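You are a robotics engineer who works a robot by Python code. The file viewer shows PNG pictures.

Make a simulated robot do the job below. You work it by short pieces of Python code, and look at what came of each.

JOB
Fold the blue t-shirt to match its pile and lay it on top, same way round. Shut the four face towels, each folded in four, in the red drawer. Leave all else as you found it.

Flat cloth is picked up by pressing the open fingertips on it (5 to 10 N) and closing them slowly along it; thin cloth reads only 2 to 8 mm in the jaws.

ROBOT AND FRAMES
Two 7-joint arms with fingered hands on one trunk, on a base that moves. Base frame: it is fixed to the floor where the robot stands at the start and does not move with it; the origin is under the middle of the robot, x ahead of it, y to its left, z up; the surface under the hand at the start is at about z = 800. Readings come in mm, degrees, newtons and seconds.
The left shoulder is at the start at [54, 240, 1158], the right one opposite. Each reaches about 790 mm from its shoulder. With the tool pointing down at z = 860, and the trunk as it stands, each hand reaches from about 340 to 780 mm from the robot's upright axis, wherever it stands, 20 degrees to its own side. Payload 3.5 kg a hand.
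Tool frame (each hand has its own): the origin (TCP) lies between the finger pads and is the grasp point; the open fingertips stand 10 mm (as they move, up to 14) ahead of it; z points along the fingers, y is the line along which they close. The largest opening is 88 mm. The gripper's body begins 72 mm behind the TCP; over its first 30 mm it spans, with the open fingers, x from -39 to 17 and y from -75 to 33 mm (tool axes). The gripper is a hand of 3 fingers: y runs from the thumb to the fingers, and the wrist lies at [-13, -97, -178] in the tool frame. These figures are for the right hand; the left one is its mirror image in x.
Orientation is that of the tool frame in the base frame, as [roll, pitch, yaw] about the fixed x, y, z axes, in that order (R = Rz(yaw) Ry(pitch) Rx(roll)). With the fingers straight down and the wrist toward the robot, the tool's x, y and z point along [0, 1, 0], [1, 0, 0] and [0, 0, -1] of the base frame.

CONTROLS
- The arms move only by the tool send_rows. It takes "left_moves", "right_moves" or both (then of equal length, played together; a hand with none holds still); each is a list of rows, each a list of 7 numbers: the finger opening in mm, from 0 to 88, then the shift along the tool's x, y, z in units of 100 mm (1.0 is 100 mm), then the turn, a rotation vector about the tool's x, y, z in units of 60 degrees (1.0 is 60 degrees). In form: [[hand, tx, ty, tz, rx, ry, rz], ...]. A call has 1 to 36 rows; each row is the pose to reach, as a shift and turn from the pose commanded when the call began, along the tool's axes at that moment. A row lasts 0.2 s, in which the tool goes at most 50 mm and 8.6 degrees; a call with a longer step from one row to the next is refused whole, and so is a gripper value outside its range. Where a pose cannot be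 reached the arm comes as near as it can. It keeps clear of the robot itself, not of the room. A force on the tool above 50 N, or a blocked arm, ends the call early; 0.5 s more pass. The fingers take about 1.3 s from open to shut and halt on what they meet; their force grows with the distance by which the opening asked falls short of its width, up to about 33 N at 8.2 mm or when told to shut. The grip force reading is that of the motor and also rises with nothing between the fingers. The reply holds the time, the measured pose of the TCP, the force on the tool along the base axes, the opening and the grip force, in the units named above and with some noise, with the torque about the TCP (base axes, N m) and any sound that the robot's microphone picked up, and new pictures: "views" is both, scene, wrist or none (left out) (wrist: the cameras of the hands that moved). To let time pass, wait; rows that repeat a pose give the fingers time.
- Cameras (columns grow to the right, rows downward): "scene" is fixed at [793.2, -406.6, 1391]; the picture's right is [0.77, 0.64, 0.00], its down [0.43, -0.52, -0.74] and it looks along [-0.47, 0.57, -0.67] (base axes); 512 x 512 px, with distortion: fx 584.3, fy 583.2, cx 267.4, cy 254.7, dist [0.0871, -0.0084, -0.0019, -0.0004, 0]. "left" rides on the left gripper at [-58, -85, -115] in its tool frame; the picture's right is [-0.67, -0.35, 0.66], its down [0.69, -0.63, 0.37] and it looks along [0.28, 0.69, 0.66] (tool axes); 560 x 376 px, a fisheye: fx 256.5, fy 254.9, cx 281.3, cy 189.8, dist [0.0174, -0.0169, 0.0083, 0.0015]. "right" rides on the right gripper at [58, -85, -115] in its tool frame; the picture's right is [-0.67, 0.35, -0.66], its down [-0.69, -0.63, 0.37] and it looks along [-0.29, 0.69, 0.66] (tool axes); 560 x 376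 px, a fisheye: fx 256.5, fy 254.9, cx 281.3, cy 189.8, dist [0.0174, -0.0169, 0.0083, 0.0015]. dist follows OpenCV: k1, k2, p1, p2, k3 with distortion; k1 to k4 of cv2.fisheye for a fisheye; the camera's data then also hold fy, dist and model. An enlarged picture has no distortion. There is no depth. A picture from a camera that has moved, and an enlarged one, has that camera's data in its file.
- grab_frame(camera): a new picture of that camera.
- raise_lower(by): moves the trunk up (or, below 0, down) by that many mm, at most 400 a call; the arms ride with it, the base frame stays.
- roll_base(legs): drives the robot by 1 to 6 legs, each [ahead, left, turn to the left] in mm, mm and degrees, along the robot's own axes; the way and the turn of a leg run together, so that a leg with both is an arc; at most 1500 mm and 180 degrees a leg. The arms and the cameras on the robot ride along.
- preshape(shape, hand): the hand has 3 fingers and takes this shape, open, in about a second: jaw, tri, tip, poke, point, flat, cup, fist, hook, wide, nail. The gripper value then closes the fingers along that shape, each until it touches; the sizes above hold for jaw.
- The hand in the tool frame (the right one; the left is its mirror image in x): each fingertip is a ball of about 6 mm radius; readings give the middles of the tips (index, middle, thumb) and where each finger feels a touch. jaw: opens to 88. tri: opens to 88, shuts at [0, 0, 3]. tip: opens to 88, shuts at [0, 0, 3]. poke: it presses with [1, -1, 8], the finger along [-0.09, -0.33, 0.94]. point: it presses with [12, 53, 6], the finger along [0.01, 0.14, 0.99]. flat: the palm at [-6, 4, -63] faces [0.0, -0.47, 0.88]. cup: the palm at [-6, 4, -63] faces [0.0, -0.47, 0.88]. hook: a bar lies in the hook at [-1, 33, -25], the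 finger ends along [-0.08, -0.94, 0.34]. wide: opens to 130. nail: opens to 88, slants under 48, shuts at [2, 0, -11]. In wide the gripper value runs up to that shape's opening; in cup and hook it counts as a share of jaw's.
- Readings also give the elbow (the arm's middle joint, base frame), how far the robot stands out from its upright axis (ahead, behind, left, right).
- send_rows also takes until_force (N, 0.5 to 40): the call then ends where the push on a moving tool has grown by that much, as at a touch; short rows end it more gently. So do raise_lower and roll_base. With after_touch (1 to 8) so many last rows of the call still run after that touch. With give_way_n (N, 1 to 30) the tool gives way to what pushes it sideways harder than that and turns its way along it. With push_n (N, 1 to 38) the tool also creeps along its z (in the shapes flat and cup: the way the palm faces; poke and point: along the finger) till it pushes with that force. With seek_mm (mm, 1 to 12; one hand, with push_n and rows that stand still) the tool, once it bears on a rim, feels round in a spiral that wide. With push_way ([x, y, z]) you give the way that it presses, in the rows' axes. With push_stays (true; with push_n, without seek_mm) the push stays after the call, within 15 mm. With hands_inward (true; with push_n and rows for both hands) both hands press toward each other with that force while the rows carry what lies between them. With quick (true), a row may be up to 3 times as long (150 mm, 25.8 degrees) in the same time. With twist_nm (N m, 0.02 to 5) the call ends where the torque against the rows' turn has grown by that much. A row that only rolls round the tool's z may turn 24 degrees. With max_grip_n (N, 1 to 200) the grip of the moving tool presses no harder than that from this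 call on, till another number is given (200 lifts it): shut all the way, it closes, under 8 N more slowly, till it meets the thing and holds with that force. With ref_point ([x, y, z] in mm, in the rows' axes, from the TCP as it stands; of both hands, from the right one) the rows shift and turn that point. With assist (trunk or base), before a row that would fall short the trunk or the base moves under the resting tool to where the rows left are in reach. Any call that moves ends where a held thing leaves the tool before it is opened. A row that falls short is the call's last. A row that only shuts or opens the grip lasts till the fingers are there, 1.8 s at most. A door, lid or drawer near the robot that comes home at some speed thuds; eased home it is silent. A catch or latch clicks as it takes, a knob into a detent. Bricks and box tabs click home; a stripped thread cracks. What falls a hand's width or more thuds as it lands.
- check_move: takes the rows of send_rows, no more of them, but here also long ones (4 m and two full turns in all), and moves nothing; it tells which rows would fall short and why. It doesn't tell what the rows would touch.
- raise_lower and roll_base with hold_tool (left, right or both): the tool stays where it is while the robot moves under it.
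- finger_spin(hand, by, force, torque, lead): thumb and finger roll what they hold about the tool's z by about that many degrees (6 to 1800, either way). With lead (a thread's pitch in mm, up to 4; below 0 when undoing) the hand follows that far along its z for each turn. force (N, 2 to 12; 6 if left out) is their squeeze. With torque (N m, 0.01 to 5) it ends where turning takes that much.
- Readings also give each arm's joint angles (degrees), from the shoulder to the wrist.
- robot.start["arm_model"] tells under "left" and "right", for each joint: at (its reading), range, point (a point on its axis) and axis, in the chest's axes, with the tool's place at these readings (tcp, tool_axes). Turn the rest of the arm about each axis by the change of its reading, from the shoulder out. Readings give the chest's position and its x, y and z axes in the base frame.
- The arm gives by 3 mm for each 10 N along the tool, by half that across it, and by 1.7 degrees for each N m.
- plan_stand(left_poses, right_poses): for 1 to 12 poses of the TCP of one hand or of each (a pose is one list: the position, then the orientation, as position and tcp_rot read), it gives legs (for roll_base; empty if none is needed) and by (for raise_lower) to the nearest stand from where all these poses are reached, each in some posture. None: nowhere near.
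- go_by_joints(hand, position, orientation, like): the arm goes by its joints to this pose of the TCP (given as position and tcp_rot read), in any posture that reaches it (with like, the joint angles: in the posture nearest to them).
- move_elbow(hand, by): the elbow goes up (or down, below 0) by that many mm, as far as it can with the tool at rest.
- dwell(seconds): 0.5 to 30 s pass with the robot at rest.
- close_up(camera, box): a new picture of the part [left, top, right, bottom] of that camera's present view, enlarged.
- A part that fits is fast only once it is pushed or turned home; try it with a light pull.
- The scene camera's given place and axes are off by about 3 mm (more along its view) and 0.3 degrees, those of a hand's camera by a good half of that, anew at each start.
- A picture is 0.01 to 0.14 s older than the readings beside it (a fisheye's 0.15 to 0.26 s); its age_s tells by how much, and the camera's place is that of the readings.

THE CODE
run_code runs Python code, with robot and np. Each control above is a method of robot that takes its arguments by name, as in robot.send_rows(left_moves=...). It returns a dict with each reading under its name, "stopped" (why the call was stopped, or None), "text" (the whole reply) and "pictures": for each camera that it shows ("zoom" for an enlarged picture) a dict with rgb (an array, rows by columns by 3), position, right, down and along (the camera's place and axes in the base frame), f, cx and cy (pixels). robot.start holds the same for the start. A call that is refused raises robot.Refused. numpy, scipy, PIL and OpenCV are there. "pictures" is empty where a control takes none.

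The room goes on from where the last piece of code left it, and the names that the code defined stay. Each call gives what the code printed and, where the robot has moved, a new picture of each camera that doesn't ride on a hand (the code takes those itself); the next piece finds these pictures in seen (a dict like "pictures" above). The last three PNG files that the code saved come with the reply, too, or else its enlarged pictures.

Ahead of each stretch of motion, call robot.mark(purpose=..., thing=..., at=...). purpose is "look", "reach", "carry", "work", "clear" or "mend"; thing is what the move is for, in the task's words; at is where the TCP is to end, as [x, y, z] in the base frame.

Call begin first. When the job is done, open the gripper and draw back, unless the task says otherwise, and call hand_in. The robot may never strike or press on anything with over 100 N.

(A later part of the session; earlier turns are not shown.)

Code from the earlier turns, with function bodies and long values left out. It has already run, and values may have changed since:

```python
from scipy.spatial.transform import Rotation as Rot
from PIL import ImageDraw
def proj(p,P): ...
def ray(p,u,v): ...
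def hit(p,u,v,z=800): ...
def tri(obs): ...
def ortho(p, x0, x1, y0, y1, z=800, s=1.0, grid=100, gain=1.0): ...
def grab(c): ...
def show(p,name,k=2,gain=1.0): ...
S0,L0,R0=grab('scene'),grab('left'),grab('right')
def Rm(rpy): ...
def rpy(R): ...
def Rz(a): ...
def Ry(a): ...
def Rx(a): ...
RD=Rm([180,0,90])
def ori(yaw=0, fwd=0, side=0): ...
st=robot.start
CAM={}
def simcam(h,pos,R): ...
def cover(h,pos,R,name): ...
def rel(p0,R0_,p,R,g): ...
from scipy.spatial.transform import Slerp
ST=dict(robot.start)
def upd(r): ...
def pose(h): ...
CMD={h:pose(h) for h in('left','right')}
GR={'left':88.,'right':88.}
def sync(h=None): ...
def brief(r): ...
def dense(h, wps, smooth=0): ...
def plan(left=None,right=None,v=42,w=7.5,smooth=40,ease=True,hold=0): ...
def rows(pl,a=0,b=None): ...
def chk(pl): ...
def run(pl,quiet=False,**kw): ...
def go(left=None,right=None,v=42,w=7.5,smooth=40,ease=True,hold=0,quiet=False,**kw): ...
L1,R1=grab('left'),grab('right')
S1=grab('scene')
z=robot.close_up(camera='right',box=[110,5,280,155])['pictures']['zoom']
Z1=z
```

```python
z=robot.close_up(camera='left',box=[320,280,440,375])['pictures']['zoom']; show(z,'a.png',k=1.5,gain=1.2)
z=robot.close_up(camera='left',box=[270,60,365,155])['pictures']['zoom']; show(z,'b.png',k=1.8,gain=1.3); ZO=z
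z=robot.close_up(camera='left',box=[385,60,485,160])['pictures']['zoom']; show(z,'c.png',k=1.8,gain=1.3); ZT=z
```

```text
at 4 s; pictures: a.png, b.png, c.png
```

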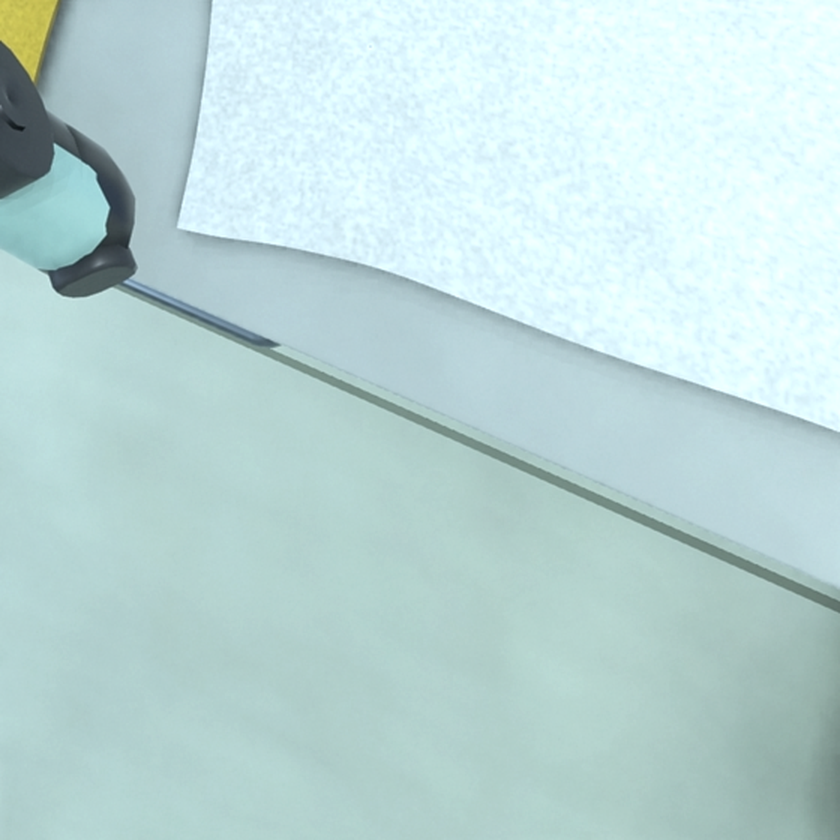

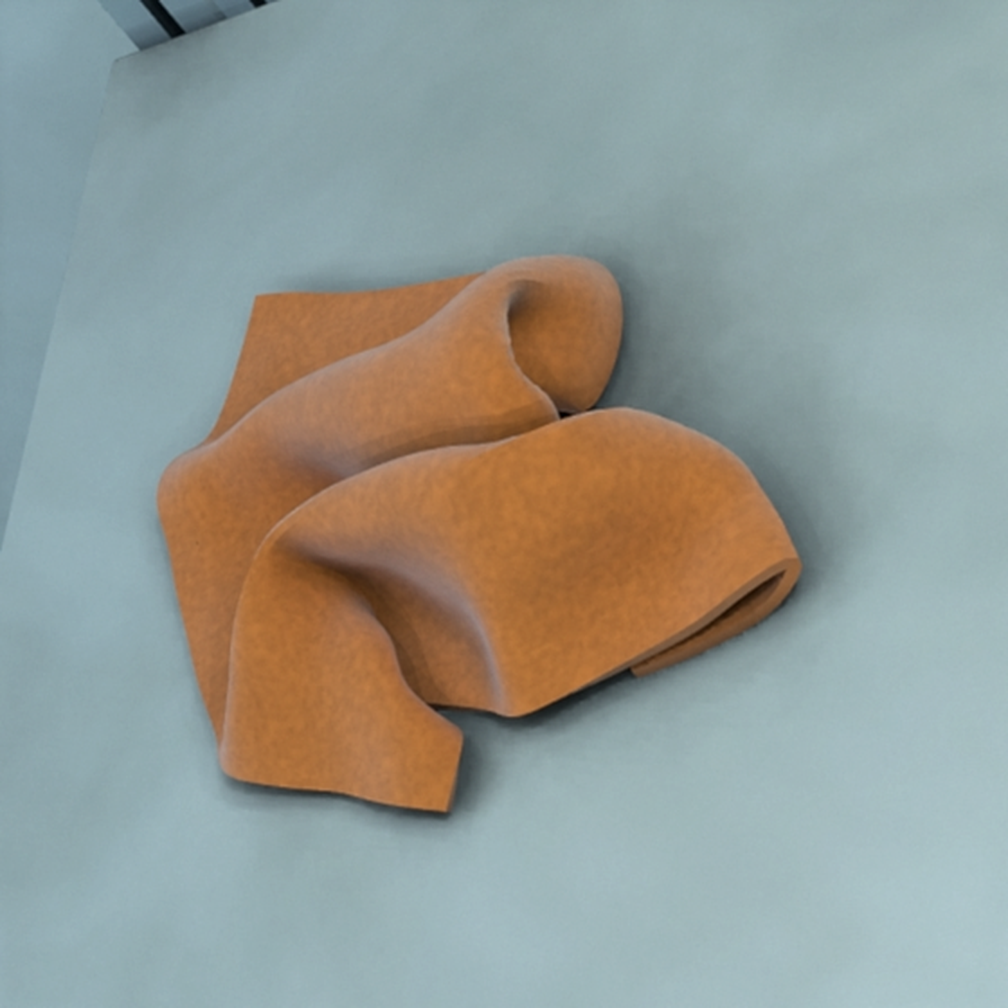

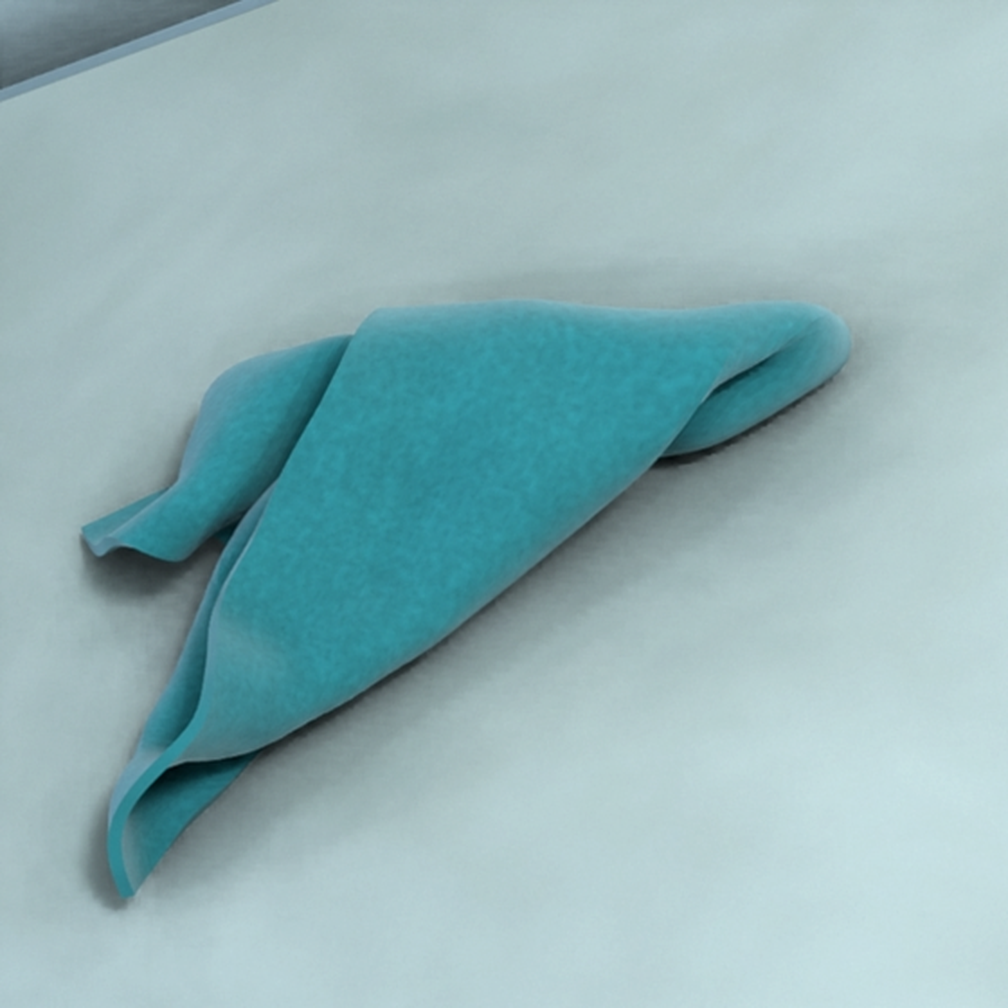

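```python
TA=6.5
def T2B(X,Y,z=None):
    c,s=np.cos(np.radians(TA)),np.sin(np.radians(TA))
    return np.array([c*X-s*Y,s*X+c*Y]+([z] if z is not None else []),float)
def B2T(p): 
    p=np.array(p,float); return Rz(-TA)@p if len(p)==3 else (Rz(-TA)@np.array([*p,0]))[:2]
def toT(p):
    q=dict(p)
    for k in('position','right','down','along'): q[k]=Rz(-TA)@p[k]
    return q
def orthoT(p,*a,**k): return ortho(toT(p),*a,**k)
def hitT(p,u,v,z=803): return np.round(B2T(hit(p,u,v,z)),1)
def oriT(yaw=0,fwd=0,side=0): return ori(yaw+TA,fwd,side)
orthoT(S1,200,1100,-650,1000,z=803,s=0.8).save('a.png')
orthoT(R0,200,1100,-650,350,z=803,s=1,gain=1.5).save('b.png')
orthoT(R1,200,1100,-1150,-150,z=803,s=1,gain=1.5).save('c.png')
print(ST['stands out'],ST['chest position'],ST['chest axes'],ST['trunk travel left (down, up)'])
for x in (700,740,780,820,860,900,950):
    r=robot.check_move(right_moves=[rel(*CMD['right'],[x,-240,806],ori(0),88)])
    print(x,r['text'].split('\n')[0:3])
print(r.keys())
```

```text
[520.0, 230.0, 590.0, 590.0] [9.8, 0.1, 1162.3] [[0.992, 0.0, -0.1259], [0.0, 1.0, -0.0001], [0.1259, 0.0001, 0.992]] [-238.0, 216.0]
700 ['every row is in reach', 'right fingertips at the last pose, as now bent (base frame): [[748.0, -235.0, 806.0], [749.0, -249.0, 805.0], [649.0, -240.0, 807.0]]']
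740 ['right hand would fall short: row 1 (row 1: joint 7 at its end (1 is at the shoulder); short by 21.0 mm and 2.0 degrees; the last pose is in reach with the trunk moved by -100.0 mm; with assist the robot looks for a place from which the rows are in reach)', 'right fingertips at the last pose, as now bent (base frame): [[788.0, -235.0, 806.0], [789.0, -249.0, 805.0], [689.0, -240.0, 807.0]]']
780 ['right hand would fall short: row 1 (row 1: joint 7 at its end (1 is at the shoulder); short by 78.0 mm and 8.0 degrees; the last pose is in reach with the trunk moved by -150.0 mm; with assist the robot looks for a place from which the rows are in reach)', 'right fingertips at the last pose, as now bent (base frame): [[828.0, -235.0, 806.0], [829.0, -249.0, 805.0], [729.0, -240.0, 807.0]]']
820 ['right hand would fall short: row 1 (row 1: joint 7 at its end (1 is at the shoulder); short by 135.0 mm and 14.0 degrees; the last pose is in reach with the trunk moved by -150.0 mm; with assist the robot looks for a place from which the rows are in reach)', 'right fingertips at the last pose, as now bent (base frame): [[868.0, -235.0, 806.0], [869.0, -249.0, 805.0], [769.0, -240.0, 807.0]]']
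860 ['right hand would fall short: row 1 (row 1: joint 7 at its end (1 is at the shoulder); short by 189.0 mm and 19.0 degrees; no clear posture reaches the last pose from here; it does with the base 100.0 mm ahead and 0.0 to the left and the trunk moved by -150.0; with assist the robot looks for a place from which the rows are in reach)', 'right fingertips at the last pose, as now bent (base frame): [[908.0, -235.0, 806.0], [909.0, -249.0, 805.0], [809.0, -240.0, 807.0]]']
900 ['right hand would fall short: row 1 (row 1: joint 7 at its end (1 is at the shoulder); short by 246.0 mm and 24.0 degrees; no clear posture reaches the last pose from here; it does with the base 200.0 mm ahead and 0.0 to the left and the trunk moved by -150.0; with assist the robot looks for a place from which the rows are in reach)', 'right fingertips at the last pose, as now bent (base frame): [[948.0, -235.0, 806.0], [949.0, -249.0, 805.0], [849.0, -240.0, 807.0]]']
950 ['right hand would fall short: row 1 (row 1: the arm is stretched; short by 312.0 mm and 28.0 degrees; no clear posture reaches the last pose from here; it does with the base 200.0 mm ahead and 0.0 to the left and the trunk moved by -150.0; with assist the robot looks for a place from which the rows are in reach)', 'right fingertips at the last pose, as now bent (base frame): [[998.0, -235.0, 806.0], [999.0, -249.0, 805.0], [899.0, -240.0, 807.0]]']
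dict_keys(['stopped', 'text', 'right hand would fall short', 'right fingertips at the last pose, as now bent (base frame)', 'pictures'])
at 4 s; pictures: scene, a.png, b.png, c.png
```

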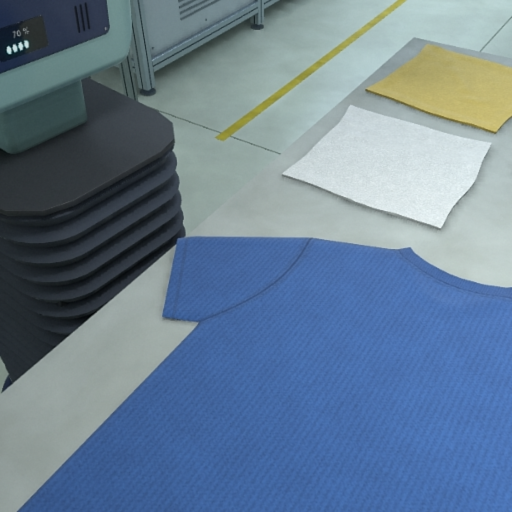

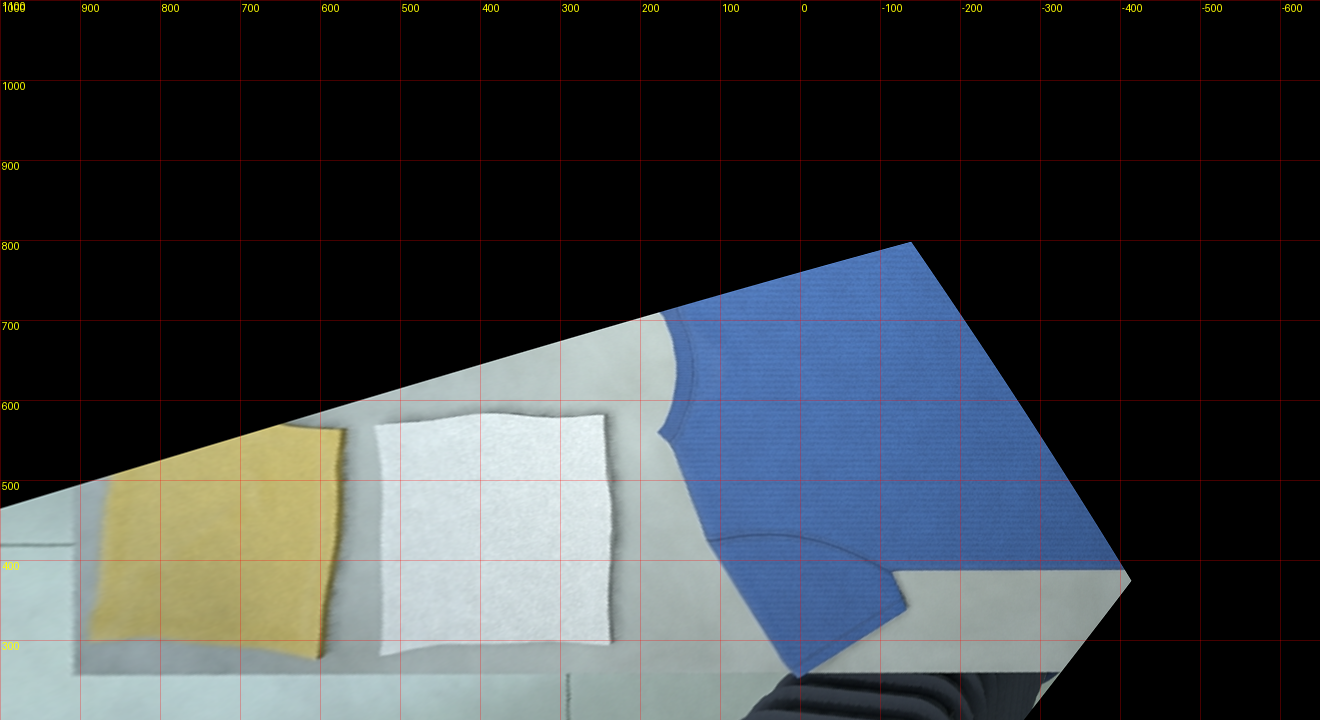

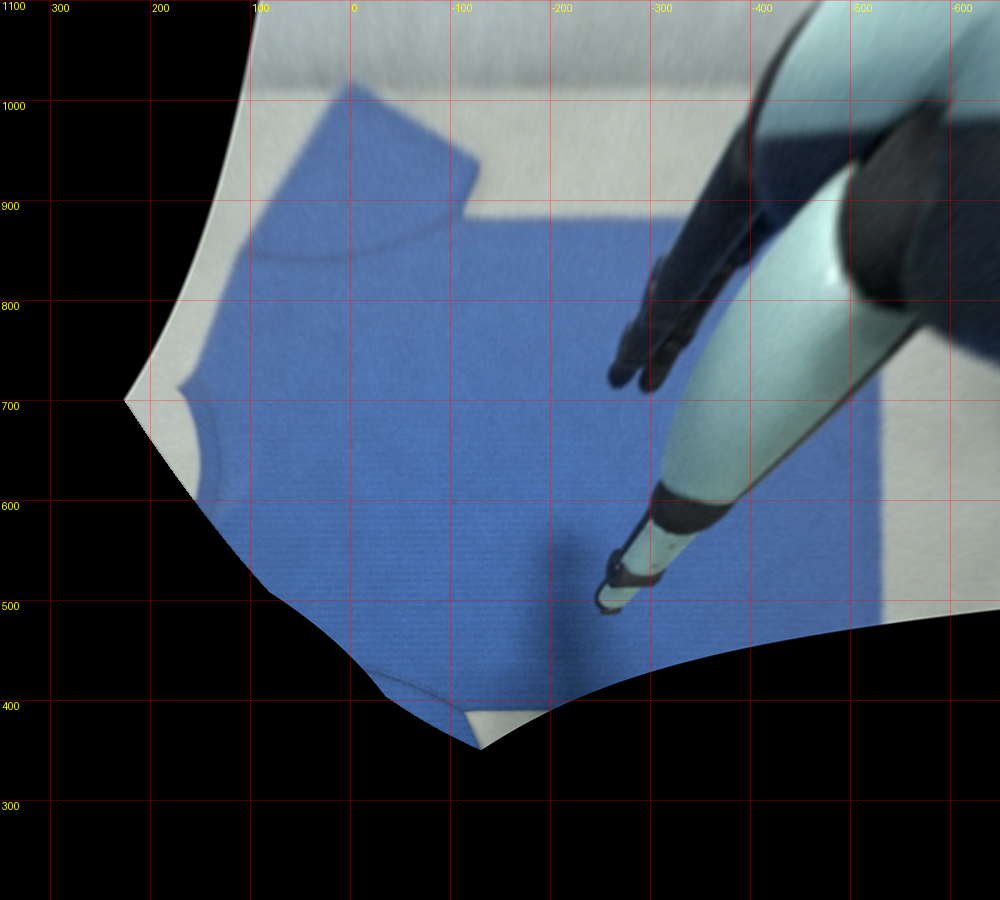

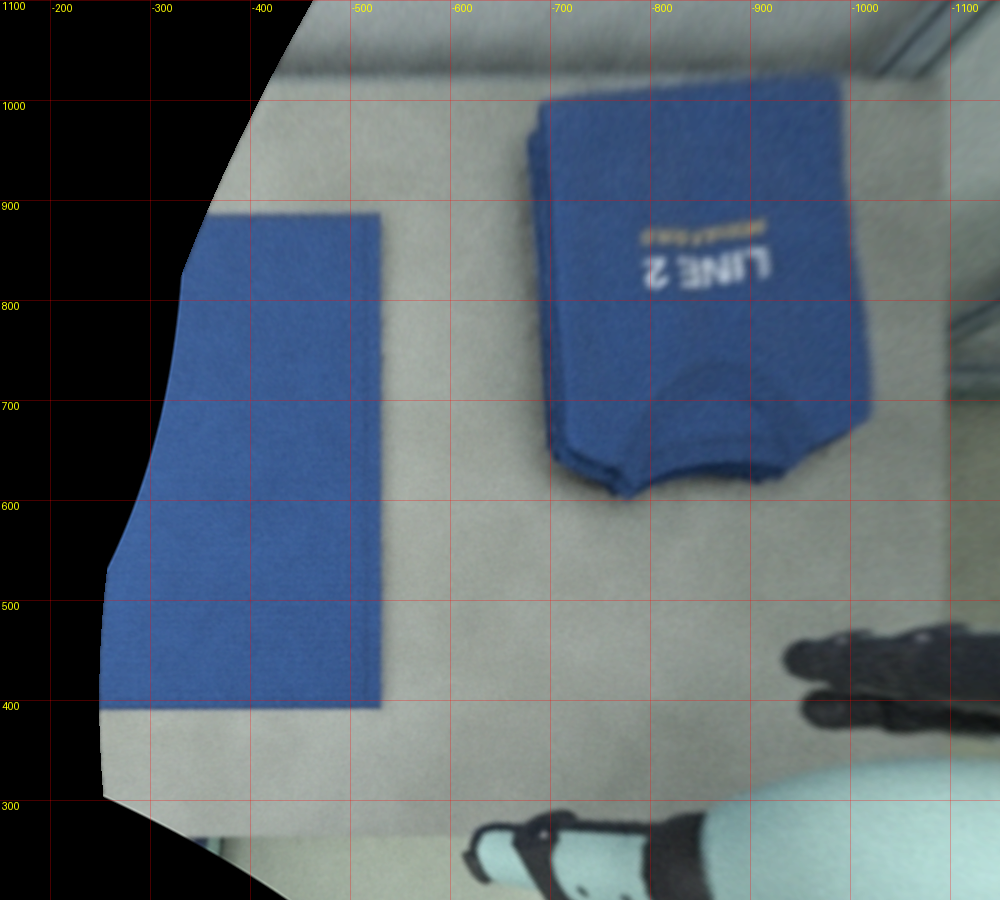

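```python
z=robot.close_up(camera='scene',box=[0,60,260,400])['pictures']['zoom']; show(z,'a.png',k=2,gain=1.8); ZS=z
print(z['rgb'].shape)
pts={'nl':(612,950),'neckL':(790,1013),'neckR':(1003,933),'nr':(1056,845),'fr':(795,352),'fl':(232,297)}
for zz in (825,832,840):
    q={k:hitT(Z1,u/2,v/2,zz) for k,(u,v) in pts.items()}
    print(zz,{k:v[:2].tolist() for k,v in q.items()}, 'neck',np.linalg.norm(q['neckL']-q['neckR']).round(), 'w',np.linalg.norm(q['nl']-q['nr']).round(),np.linalg.norm(q['fl']-q['fr']).round())
print('bottom pile', hitT(Z1,232/2,362/2,808), hitT(Z1,600/2,995/2,806),hitT(Z1,762/2,1038/2,806),hitT(Z1,972/2,963/2,806))
print('shirt neck',hitT(S1,410.5,247.5),hitT(R0,84,13),hitT(L0,277,130),hitT(L0,322.5,175))
```

```text
(512, 512, 3)
825 {'nl': [653.5, -706.4], 'neckL': [604.8, -775.8], 'neckR': [620.4, -926.9], 'nr': [667.6, -998.2], 'fr': [998.1, -977.5], 'fl': [973.8, -681.8]} neck 152.0 w 292.0 297.0
832 {'nl': [650.6, -703.3], 'neckL': [602.5, -771.8], 'neckR': [618.0, -920.8], 'nr': [664.5, -991.1], 'fr': [990.4, -970.7], 'fl': [966.5, -679.1]} neck 150.0 w 288.0 293.0
840 {'nl': [647.3, -699.9], 'neckL': [600.0, -767.3], 'neckR': [615.2, -913.9], 'nr': [661.0, -983.1], 'fr': [981.6, -962.9], 'fl': [958.0, -676.0]} neck 147.0 w 284.0 288.0
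bottom pile [ 957.7 -675.2  808. ] [ 641.1 -699.4  806. ] [ 601.8 -765.7  806. ] [ 613.6 -911.3  806. ]
shirt neck [561.8 177.5 803. ] [711.  170.8 803. ] [713.5 168.1 803. ] [560.9 171.8 803. ]
at 4 s; pictures: a.png
```

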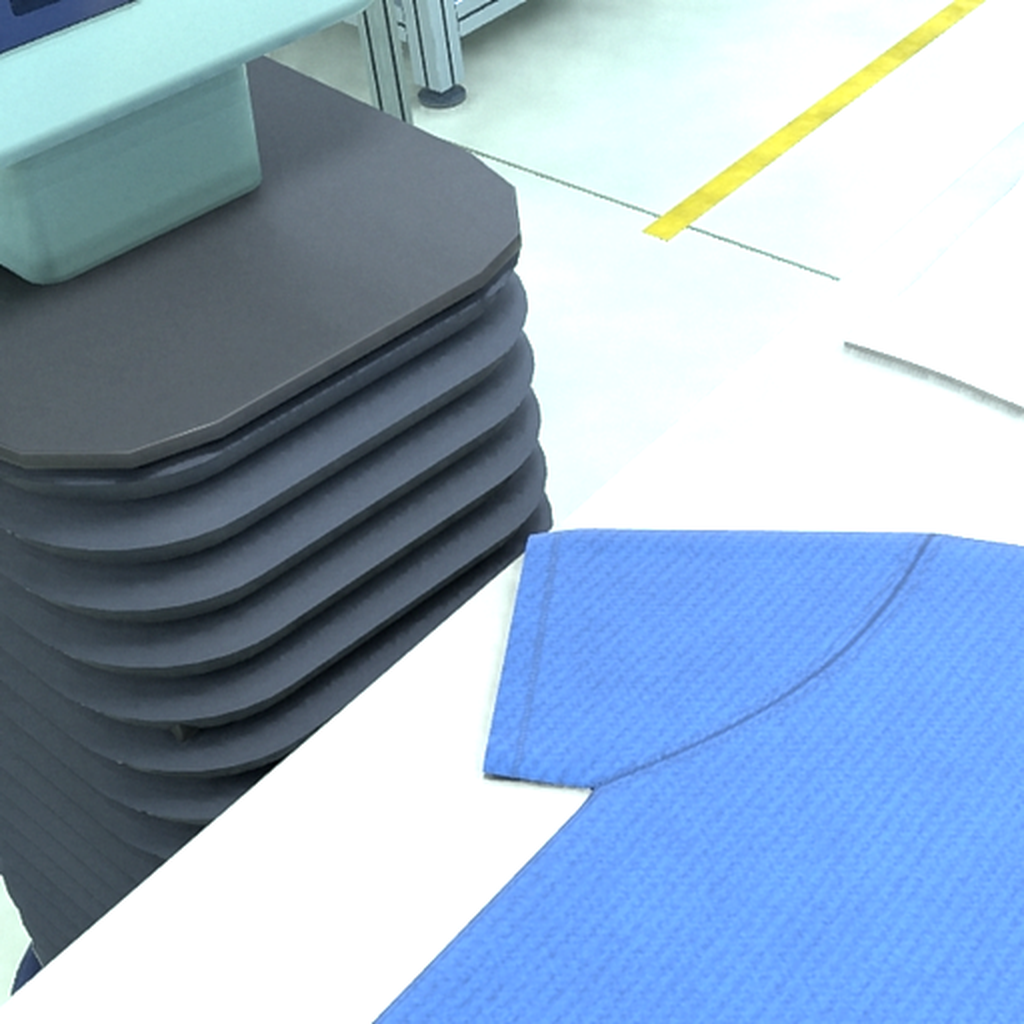

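```python
for zz in (780,820,850,880,900):
    print(zz,[np.round(hit(ZS,u/2,v/2,zz)[:2]).tolist() for u,v in ((215,424),(135,454),(25,455),(487,268),(520,235),(514,188))])
# reach probes through plan_stand
for X in (820,860,900,940,980):
    r=robot.plan_stand(left_poses=[[X,240,808,180,0,90]],right_poses=[[X,-240,808,180,0,90]]); print(X,r['legs'],r['by'])
```

```text
780 [[24.0, 2.0], [12.0, -44.0], [-35.0, -83.0], [22.0, 213.0], [9.0, 254.0], [-38.0, 293.0]]
820 [[74.0, -25.0], [63.0, -67.0], [20.0, -104.0], [72.0, 172.0], [60.0, 211.0], [16.0, 248.0]]
850 [[112.0, -45.0], [101.0, -85.0], [60.0, -120.0], [110.0, 142.0], [99.0, 178.0], [57.0, 213.0]]
880 [[149.0, -65.0], [140.0, -103.0], [101.0, -136.0], [148.0, 112.0], [137.0, 146.0], [98.0, 179.0]]
900 [[175.0, -78.0], [165.0, -115.0], [128.0, -147.0], [173.0, 91.0], [163.0, 124.0], [125.0, 156.0]]
820 [[150.0, 0.0, 0.0]] -100.0
860 [[150.0, 0.0, 0.0]] -100.0
900 None None
940 None None
980 None None
at 4 s; pictures: scene
```

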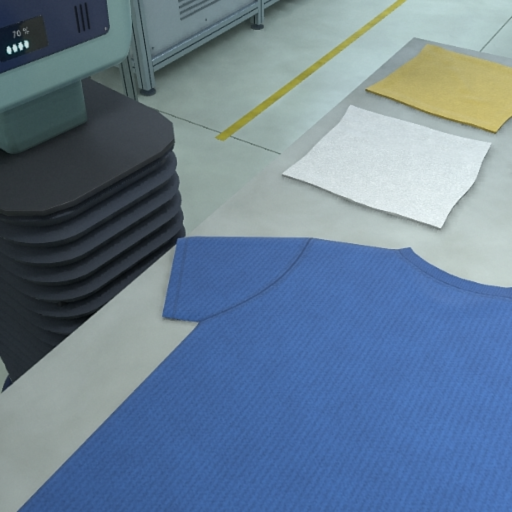

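```python
print('floor things',np.round(B2T(hit(S1,150,92,0))),np.round(B2T(hit(S1,260,27,0))),np.round(B2T(hit(S1,222,137,0))))
def baseT():
    x,y,a=ST['robot x, y, heading']; q=B2T([x,y]); return np.array([q[0],q[1],a-TA])
def legto(X,Y,a=0,frm=None):
    b=baseT() if frm is None else np.array(frm,float); th=a-b[2]
    d=(Rz(-(b[2]+th/2))@np.array([X-b[0],Y-b[1],0]))[:2]
    if abs(th)>1e-3: d=d*np.radians(th/2)/np.sin(np.radians(th/2))
    return [float(d[0]),float(d[1]),float(th)]
def W(X,Y,z,yaw=0,fwd=0,side=0,g=None): return (T2B(X,Y,z),oriT(yaw,fwd,side),g)
def virt(wps,base,dz=0):
    # the same poses as seen from a planned stand, moved to the present stand
    x,y,a=ST['robot x, y, heading']; Rr=Rz(a-(base[2]+TA)); o=T2B(base[0],base[1],0)
    return [(Rr@(np.array(w[0])-o)+np.array([x,y,-dz]),Rr@w[1],w[2] if len(w)>2 else None) for w in wps]
def vchk(base,left=None,right=None,dz=0):
    out=[]
    for h,wps in(('left',left),('right',right)):
        if wps:
            r=robot.check_move(**{h+'_moves':[rel(*CMD[h],w[0],w[1],40) for w in virt(wps,base,dz)]})
            out.append(h+': '+r['text'].split('\n')[0][:330])
    return '\n'.join(out)
for bx in (-60,-100,-140):
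  for lean in (0,-20):
    Lw=[W(296,-8,900),W(296,-8,808),W(296,-8,830),W(146,-8,840),W(220,-8,930,0,lean/2),W(345,-8,970,0,lean),W(470,-8,910,0,lean),W(545,-8,820,0,lean),W(560,-8,900,0,lean)]
    Rw=[W(420,-512,900),W(420,-512,808),W(420,-512,830),W(270,-512,830),W(345,-512,880,0,lean),W(420,-512,820,0,lean),W(430,-512,900,0,lean)]
    print(bx,lean); print(vchk((bx,-300,0),Lw,Rw))
print(ST['left_joint angles'],ST['right_joint angles'],ST['left_elbow'],ST['right_elbow'])
```

```text
floor things [-1245.  1477.     0.] [-1242.  2468.     0.] [-693. 1333.    0.]
-60 0
left: left hand would fall short: row 2, 4, 5, 6, 8, 9 (row 2: joint 1, 2 at its end (1 is at the shoulder); short by 22.0 mm and 0.0 degrees; another posture of the arm reaches the last pose; with assist the robot looks for a place from which the rows are in reach)
right: right hand would fall short: row 2, 3, 4, 5, 6 (row 2: joint 5 at its end (1 is at the shoulder); short by 54.0 mm and 0.0 degrees; another posture of the arm reaches the last pose; with assist the robot looks for a place from which the rows are in reach)
-60 -20
left: left hand would fall short: row 2, 4, 5, 6, 7, 8, 9 (row 2: joint 1, 2 at its end (1 is at the shoulder); short by 22.0 mm and 0.0 degrees; another posture of the arm reaches the last pose; with assist the robot looks for a place from which the rows are in reach)
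right: right hand would fall short: row 2, 3, 4, 5 (row 2: joint 5 at its end (1 is at the shoulder); short by 54.0 mm and 0.0 degrees; another posture of the arm reaches the last pose; with assist the robot looks for a place from which the rows are in reach)
-100 0
left: left hand would fall short: row 4, 5, 6 (row 4: joint 4 at its end (1 is at the shoulder); short by 76.0 mm and 0.0 degrees; another posture of the arm reaches the last pose; with assist the robot looks for a place from which the rows are in reach)
right: right hand would fall short: row 4, 5, 6 (row 4: joint 5 at its end (1 is at the shoulder); short by 136.0 mm and 0.0 degrees; another posture of the arm reaches the last pose; with assist the robot looks for a place from which the rows are in reach)
-100 -20
left: left hand would fall short: row 4, 5, 6 (row 4: joint 4 at its end (1 is at the shoulder); short by 76.0 mm and 0.0 degrees; another posture of the arm reaches the last pose; with assist the robot looks for a place from which the rows are in reach)
right: right hand would fall short: row 4, 5 (row 4: joint 5 at its end (1 is at the shoulder); short by 136.0 mm and 0.0 degrees; another posture of the arm reaches the last pose; with assist the robot looks for a place from which the rows are in reach)
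-140 0
left: left hand would fall short: row 4, 5 (row 4: joint 4 at its end (1 is at the shoulder); short by 39.0 mm and 0.0 degrees; another posture of the arm reaches the last pose; with assist the robot looks for a place from which the rows are in reach)
right: right hand would fall short: row 4, 5 (row 4: joint 5 at its end (1 is at the shoulder); short by 96.0 mm and 0.0 degrees; another posture of the arm reaches the last pose; with assist the robot looks for a place from which the rows are in reach)
-140 -20
left: left hand would fall short: row 4, 5, 8, 9 (row 4: joint 4 at its end (1 is at the shoulder); short by 39.0 mm and 0.0 degrees; the last pose is in reach with the trunk moved by -150.0 mm; with assist the robot looks for a place from which the rows are in reach)
right: right hand would fall short: row 4 (row 4: joint 5 at its end (1 is at the shoulder); short by 96.0 mm and 0.0 degrees; another posture of the arm reaches the last pose; with assist the robot looks for a place from which the rows are in reach)
[21.2, 106.7, 18.6, 103.1, 141.3, -139.6, 124.1] [126.5, 95.1, -102.0, 81.0, -133.5, 116.7, -153.5] [90.0, 523.0, 1260.0] [159.0, -492.0, 1308.0]
at 4 s; pictures: scene
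```

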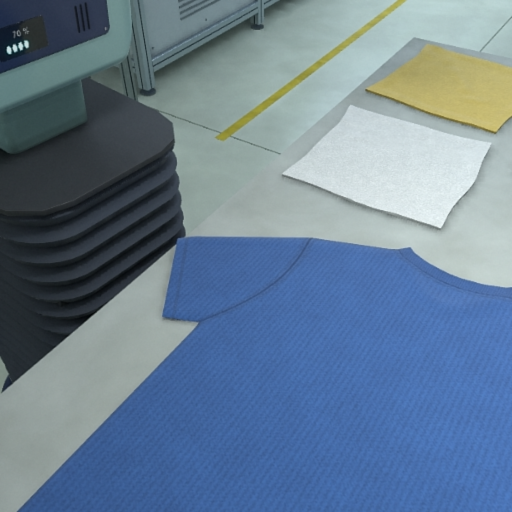

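```python
from scipy.optimize import least_squares
AM=robot.start['arm_model']
def rod(a,t):
    K=np.array([[0,-a[2],a[1]],[a[2],0,-a[0]],[-a[1],a[0],0]]); return np.eye(3)+np.sin(t)*K+(1-np.cos(t))*K@K
MD={h:dict(at=np.array(m['at']),rng=np.array(m['range']),P=np.array(m['point']),A=np.array(m['axis'])/np.linalg.norm(m['axis'],axis=1)[:,None],tcp=np.array(m['tcp']),R=Rot.from_matrix(np.array(m['tool_axes']).T).as_matrix()) for h,m in AM.items()}
def fk(h,q,jac=False):
    m=MD[h]; R=np.eye(3); t=np.zeros(3); Ps=[];As=[]
    for i in range(7):
        Ps.append(R@m['P'][i]+t); As.append(R@m['A'][i])
        Ri=rod(m['A'][i],np.radians(q[i]-m['at'][i])); t=t+R@(m['P'][i]-Ri@m['P'][i]); R=R@Ri
    p=R@m['tcp']+t; Rt=R@m['R']; Ps=np.array(Ps);As=np.array(As)
    if jac: return p,Rt,Ps,np.vstack([np.cross(As,p-Ps).T,As.T*200])
    return p,Rt,Ps
def chest(base=None,cp=None,tilt=None):
    # chest pose in the base frame, for a planned stand (table axes)
    C=np.array(ST['chest position'],float); A=Rot.from_matrix(np.array(ST['chest axes']).T).as_matrix()
    x,y,a=ST['robot x, y, heading']
    Cl=Rz(-a)@(C-[x,y,0]); Al=Rz(-a)@A
    if cp is not None: Cl=np.array([cp[0],0,cp[1]],float); Al=Ry(tilt)
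    if base is not None: x,y=T2B(base[0],base[1]); a=base[2]+TA
    return Rz(a)@Cl+[x,y,0],Rz(a)@Al
def ik(h,p,R,q0,ch,it=60,center=0.0,marg=2):
    C,A=ch; p=A.T@(np.array(p)-C); R=A.T@R; q=np.array(q0,float); rg=MD[h]['rng']; mid=rg.mean(1); half=(rg[:,1]-rg[:,0])/2
    for k in range(it):
        pp,RR,Ps,J=fk(h,q,True)
        e=np.concatenate([p-pp,200*Rot.from_matrix(R@RR.T).as_rotvec()])
        n=np.linalg.norm(e)
        if n<0.3 and (not center or k>it//2): break
        if n>80: e=e*80/n
        act=np.ones(7)
        for _ in range(3):
            Jw=J*act; Ji=Jw.T@np.linalg.inv(Jw@Jw.T+25*np.eye(6)); dq=np.degrees(Ji@e)
            if center and k<it-6:
                u=(q-mid)/half; g=-center*np.sign(u)*np.abs(u)**7*10*act; dq=dq+(np.eye(7)-Ji@Jw)@g
            o=((q+dq<rg[:,0]+marg)&(dq<0)&(q<rg[:,0]+marg+.01))|((q+dq>rg[:,1]-marg)&(dq>0)&(q>rg[:,1]-marg-.01))
            if not (o&(act>0)).any(): break
            act[o]=0
        q=np.clip(q+dq,rg[:,0]+marg,rg[:,1]-marg)
    pp,RR,Ps=fk(h,q)
    err=np.linalg.norm(np.concatenate([p-pp,200*Rot.from_matrix(R@RR.T).as_rotvec()]))
    return q,err,A@Ps[3]+C
def margin(h,q): rg=MD[h]['rng']; return float(np.min(np.minimum(q-rg[:,0],rg[:,1]-q)))
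def sols(h,w,ch,n=24,seed=0):
    rs=np.random.RandomState(seed); rg=MD[h]['rng']; out=[]
    for i in range(n):
        q,e,el=ik(h,w[0],w[1],rg[:,0]+(rg[:,1]-rg[:,0])*rs.uniform(.15,.85,7),ch,it=80,center=1)
        if e<1.5 and not any(np.abs(q-o[0]).max()<20 for o in out): out.append((q,el))
    return out
def track(h,wps,q,ch):
    res=[]
    for i,w in enumerate(wps):
        if i:
            a=wps[i-1]; sl=Slerp([0,1],Rot.from_matrix([a[1],w[1]]))
            for f in (.25,.5,.75): q,e,el=ik(h,a[0]*(1-f)+w[0]*f,sl(f).as_matrix(),q,ch,it=14,center=1)
        q,e,el=ik(h,w[0],w[1],q,ch,it=30,center=1); res.append((q,e,el))
    return res
for h in('left','right'):
    C,A=chest(); p,R,Ps=fk(h,ST[h+'_joint angles']); print(np.round(A@p+C),ST[h+'_position'],np.round(A@Ps[3]+C))
np.set_printoptions(suppress=True,precision=1,linewidth=170)
ch=chest((-140,-300,0))
Lw=[W(296,-8,900),W(296,-8,808),W(296,-8,830),W(146,-8,840),W(220,-8,930),W(345,-8,970),W(470,-8,910),W(545,-8,820),W(560,-8,900)]
Rw=[W(420,-512,900),W(420,-512,808),W(420,-512,830),W(270,-512,830),W(345,-512,880),W(420,-512,820),W(430,-512,900)]
for h,ws in(('left',Lw),('right',Rw)):
    for q,el in sols(h,ws[0],ch):
        tr=track(h,ws,q,ch); print(h,np.round(q),np.round(B2T(el)),'err',[round(t[1]) for t in tr],'marg',[round(margin(h,t[0])) for t in tr])
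```

```text
[ 375.  480. 1203.] [378.4, 480.1, 1201.6] [  89.  523. 1260.]
[ 475. -520. 1204.] [478.5, -520.2, 1201.3] [ 158. -492. 1309.]
left [ -58.  140.   37.  124. -157.   41.  -84.] [  71.  150. 1291.] err [0, 49, 31, 50, 0, 0, 66, 173, 138] marg [7, 2, 2, 2, 2, 7, 2, 2, 2]
left [ 23.  -6.  25. 130. 130. 135. 110.] [ 19. -92. 876.] err [0, 0, 0, 31, 16, 0, 0, 0, 0] marg [14, 11, 12, 2, 2, 14, 16, 18, 19]
left [  17.   15.   12.  130.   63. -129.   50.] [ -6.  15. 877.] err [0, 0, 0, 16, 0, 0, 66, 173, 138] marg [14, 23, 21, 2, 2, 7, 2, 2, 2]
left [  72.   90.  -86.  132. -158.   61. -114.] [  46.  213. 1204.] err [0, 130, 65, 50, 0, 0, 66, 173, 138] marg [6, 2, 2, 2, 2, 7, 2, 2, 2]
left [-56. 141.  34. 124.  43. -40. 119.] [  74.  144. 1296.] err [0, 46, 28, 16, 0, 0, 66, 173, 138] marg [6, 2, 2, 2, 2, 7, 2, 2, 2]
left [  50.   87.  -60.  131. -158.   68. -125.] [  31.  221. 1163.] err [0, 183, 61, 140, 15, 0, 0, 0, 0] marg [6, 2, 2, 2, 2, 20, 34, 24, 16]
left [116. -21. 140. 131. -11. -86. -77.] [ 166. -258. 1189.] err [0, 0, 0, 33, 20, 0, 0, 0, 0] marg [2, 2, 2, 2, 2, 3, 8, 18, 19]
left [  15.   50.   -7.  130.   68. -105.   70.] [-14. 164. 969.] err [0, 0, 0, 16, 0, 0, 66, 173, 138] marg [14, 23, 21, 2, 2, 7, 2, 2, 2]
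left [116. -21. 140. 131. 119.  86.  53.] [ 166. -258. 1189.] err [0, 0, 0, 33, 21, 0, 0, 0, 0] marg [2, 2, 2, 2, 2, 3, 7, 18, 19]
right [ 40.  -9.  20. 104. 131. 114. 131.] [  90. -476.  917.] err [0, 0, 0, 0, 0, 0, 0] marg [13, 10, 10, 13, 14, 10, 13]
right [  36.    4.    7.  104.   39. -116.   43.] [  91. -544.  909.] err [0, 0, 0, 0, 0, 0, 0] marg [30, 37, 39, 14, 24, 47, 43]
right [  97.   63. -108.  105. -144.   54. -108.] [ 170. -717. 1227.] err [0, 0, 0, 206, 0, 0, 0] marg [20, 8, 10, 2, 4, 9, 21]
right [  38.   30.  -15.  104.   57. -109.   65.] [ 104. -658.  949.] err [0, 0, 0, 0, 0, 0, 0] marg [40, 48, 46, 14, 24, 47, 43]
right [ 48.  49. -37. 104.  64. -94.  78.] [ 123. -724. 1026.] err [0, 0, 0, 0, 0, 0, 0] marg [40, 48, 45, 13, 23, 47, 42]
at 4 s; pictures: none, as the robot has not moved
```

```python
robot.mark(purpose='reach',thing='the blue t-shirt, near sleeve and hem corner',at=T2B(296,-8,808).tolist())
leg=legto(-110,-400,0); print(leg)
r=upd(robot.roll_base(legs=[leg])); brief(r); sync(); print(baseT())
ch=chest()
Lw=[W(296,-8,900),W(296,-8,808),W(296,-8,830),W(146,-8,840),W(220,-8,930),W(345,-8,970),W(470,-8,910),W(545,-8,820),W(560,-8,900)]
Rw=[W(420,-512,900),W(420,-512,808),W(420,-512,830),W(270,-512,830),W(345,-512,880),W(420,-512,820),W(430,-512,900)]
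print(chk(plan(left=Lw)))
for h,ws in(('left',Lw),('right',Rw)):
    q,e,el=ik(h,ws[0][0],ws[0][1],[48,49,-37,104,64,-94,78],ch,center=1)
    tr=track(h,ws,q,ch); print(h,np.round(q),np.round(B2T(el)),'err',[round(t[1]) for t in tr],'marg',[round(margin(h,t[0])) for t in tr])
L2,R2=grab('left'),grab('right')
show(L2,'a.png');show(R2,'b.png',gain=1.5)
```

```text
[-82.54596051753609, -407.1946094082886, 6.7]
t=6.9 stop=None
 L p=[262.3, 110.0, 1202.3] rot=[-170.1, 0.1, 151.9] F=[-0.5, 0.6, 0.6] open=87.6 gf=0.1
 R p=[482.4, -870.8, 1201.3] rot=[-170.1, -0.1, 37.0] F=[2.2, 2.8, -2.1] open=87.6 gf=0.1
[-101.4 -400.3    0.1]
every row is in reach
left [ -6.  92.  -6. 126.  66. -54.  64.] [ -41.  139. 1161.] err [0, 0, 0, 0, 0, 0, 0, 0, 0] marg [18, 26, 24, 4, 5, 24, 54, 55, 58]
right [  54.   39.  -47.  109.   64. -108.   98.] [ 193. -774. 1019.] err [0, 0, 0, 0, 0, 0, 0] marg [35, 43, 41, 11, 20, 42, 37]
at 7 s; pictures: scene, a.png, b.png
```

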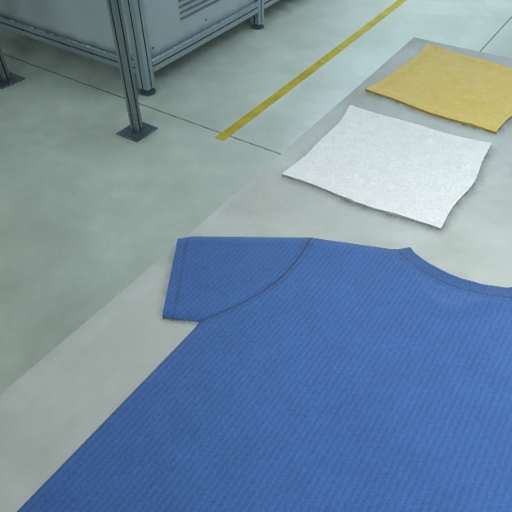

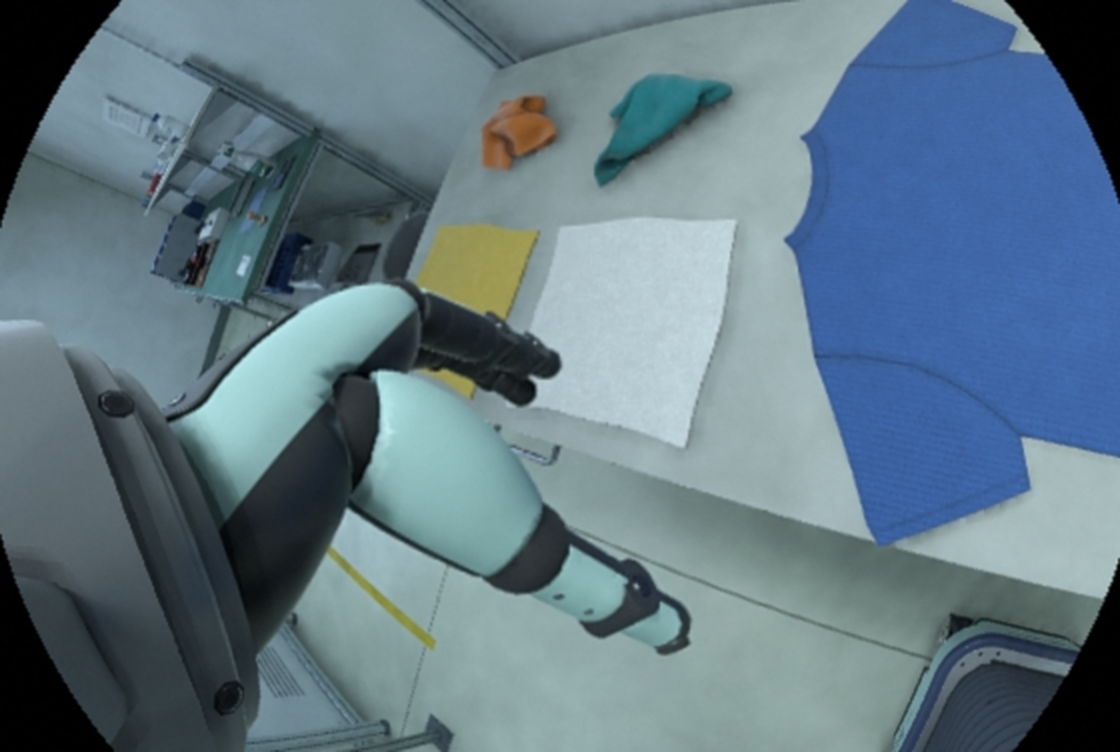

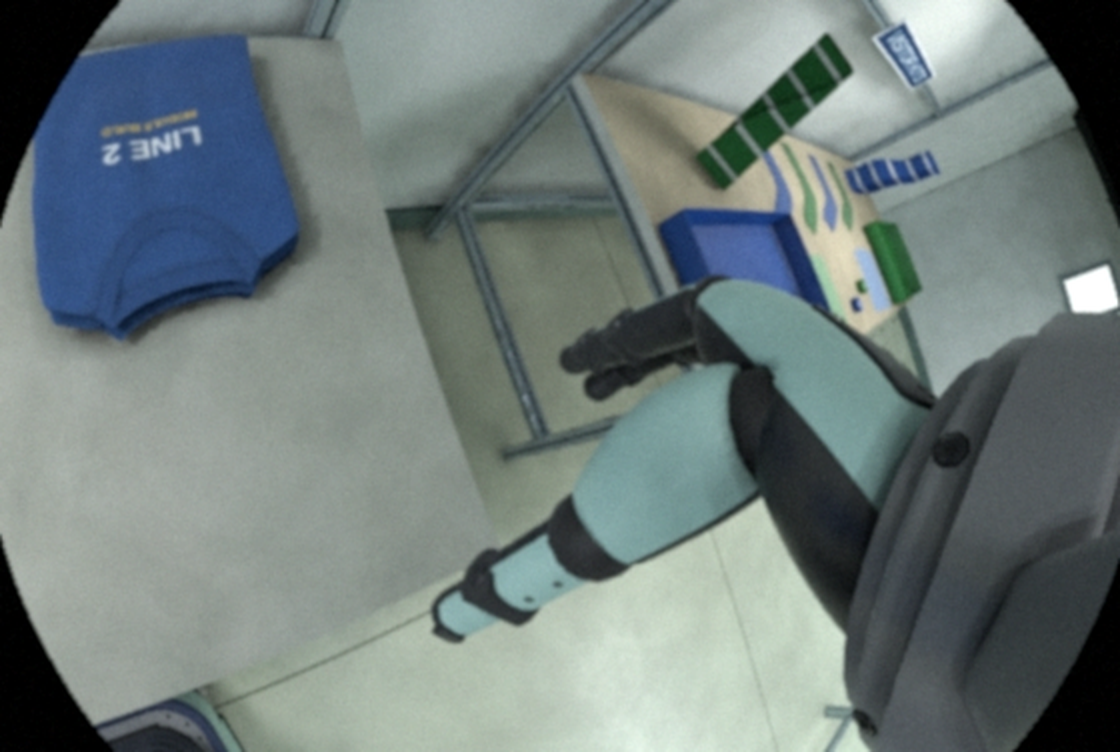

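```python
ZP=robot.close_up(camera='right',box=[0,5,175,180])['pictures']['zoom']
def gbj(h,w,like):
    r=upd(robot.go_by_joints(hand=h,position=[float(x) for x in w[0]],orientation=[float(x) for x in rpy(w[1])],like=[float(x) for x in like]))
    CMD[h]=(np.array(w[0]),w[1]); brief(r); print(ST[h+'_joint angles'],B2T(ST[h+'_elbow'])); return r
robot.mark(purpose='reach',thing='the blue t-shirt, hem corner',at=T2B(420,-512,808).tolist())
gbj('right',W(420,-512,900),[54,45,-50,109,64,-102,98])
robot.mark(purpose='reach',thing='the blue t-shirt, near sleeve',at=T2B(296,-8,808).tolist())
r=go(left=[W(296,-8,865,g=40)],right=[W(420,-512,865,g=40)])
print(ST['left_fingertips'],ST['right_fingertips'],ST['left_joint angles'],ST['left_elbow'],ST['chest position'])
L3,R3=grab('left'),grab('right')
def tips(h):
    p,R=pose(h); return [B2T(p+R@np.array(t)) for t in ST[h+'_fingertips']]
def om(p,x0,x1,y0,y1,z=803,s=2,gain=1,marks=(),grid=50):
    I=orthoT(p,x0,x1,y0,y1,z=z,s=s,gain=gain,grid=grid); D=ImageDraw.Draw(I)
    for m in marks:
        u=(y1-m[1])*s; v=(x1-m[0])*s; D.ellipse([u-4,v-4,u+4,v+4],outline=(255,0,255),width=2)
    return I
om(L3,200,500,-200,150,s=2.5,marks=tips('left')).save('a.png')
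om(R3,300,600,-650,-300,s=2.5,gain=1.5,marks=tips('right')).save('b.png')
show(L3,'c.png')
```

```text
t=11.5 stop=None
 L p=[262.6, 112.7, 1201.3] rot=[-170.0, 0.2, 151.9] F=[0.0, -1.0, 0.7] open=87.6 gf=0.0
 R p=[475.3, -461.0, 900.0] rot=[-180.0, 0.1, 96.6] F=[1.3, 1.4, 1.9] open=87.8 gf=0.1
[57.0, 42.5, -50.9, 110.5, 65.3, -105.7, 100.5] [ 198.8 -781.5 1035. ]
t=14.4 stop=None
 L p=[295.1, 26.4, 864.7] rot=[-180.0, 0.1, 96.7] F=[-0.7, 0.4, -0.3] open=38.6 gf=0.1
 R p=[475.6, -461.7, 865.3] rot=[-180.0, 0.1, 96.7] F=[1.2, 1.0, 1.0] open=40.3 gf=0.0
 left joints allow a turn about the tool's z of: [280.0, -130.0]
 right joints allow a turn about the tool's z of: [50.0, -300.0]
[[-5.2, 26.8, 3.1], [8.3, 26.2, 2.9], [0.2, -26.0, 2.6]] [[5.1, 25.4, 3.9], [-9.1, 25.6, 2.8], [-1.6, -27.2, 1.8]] [4.8, 22.7, 25.0, 125.1, 68.7, -112.5, 32.2] [-34.0, -39.0, 884.0] [-45.2, -409.1, 1162.2]
at 14 s; pictures: scene, a.png, b.png, c.png
```

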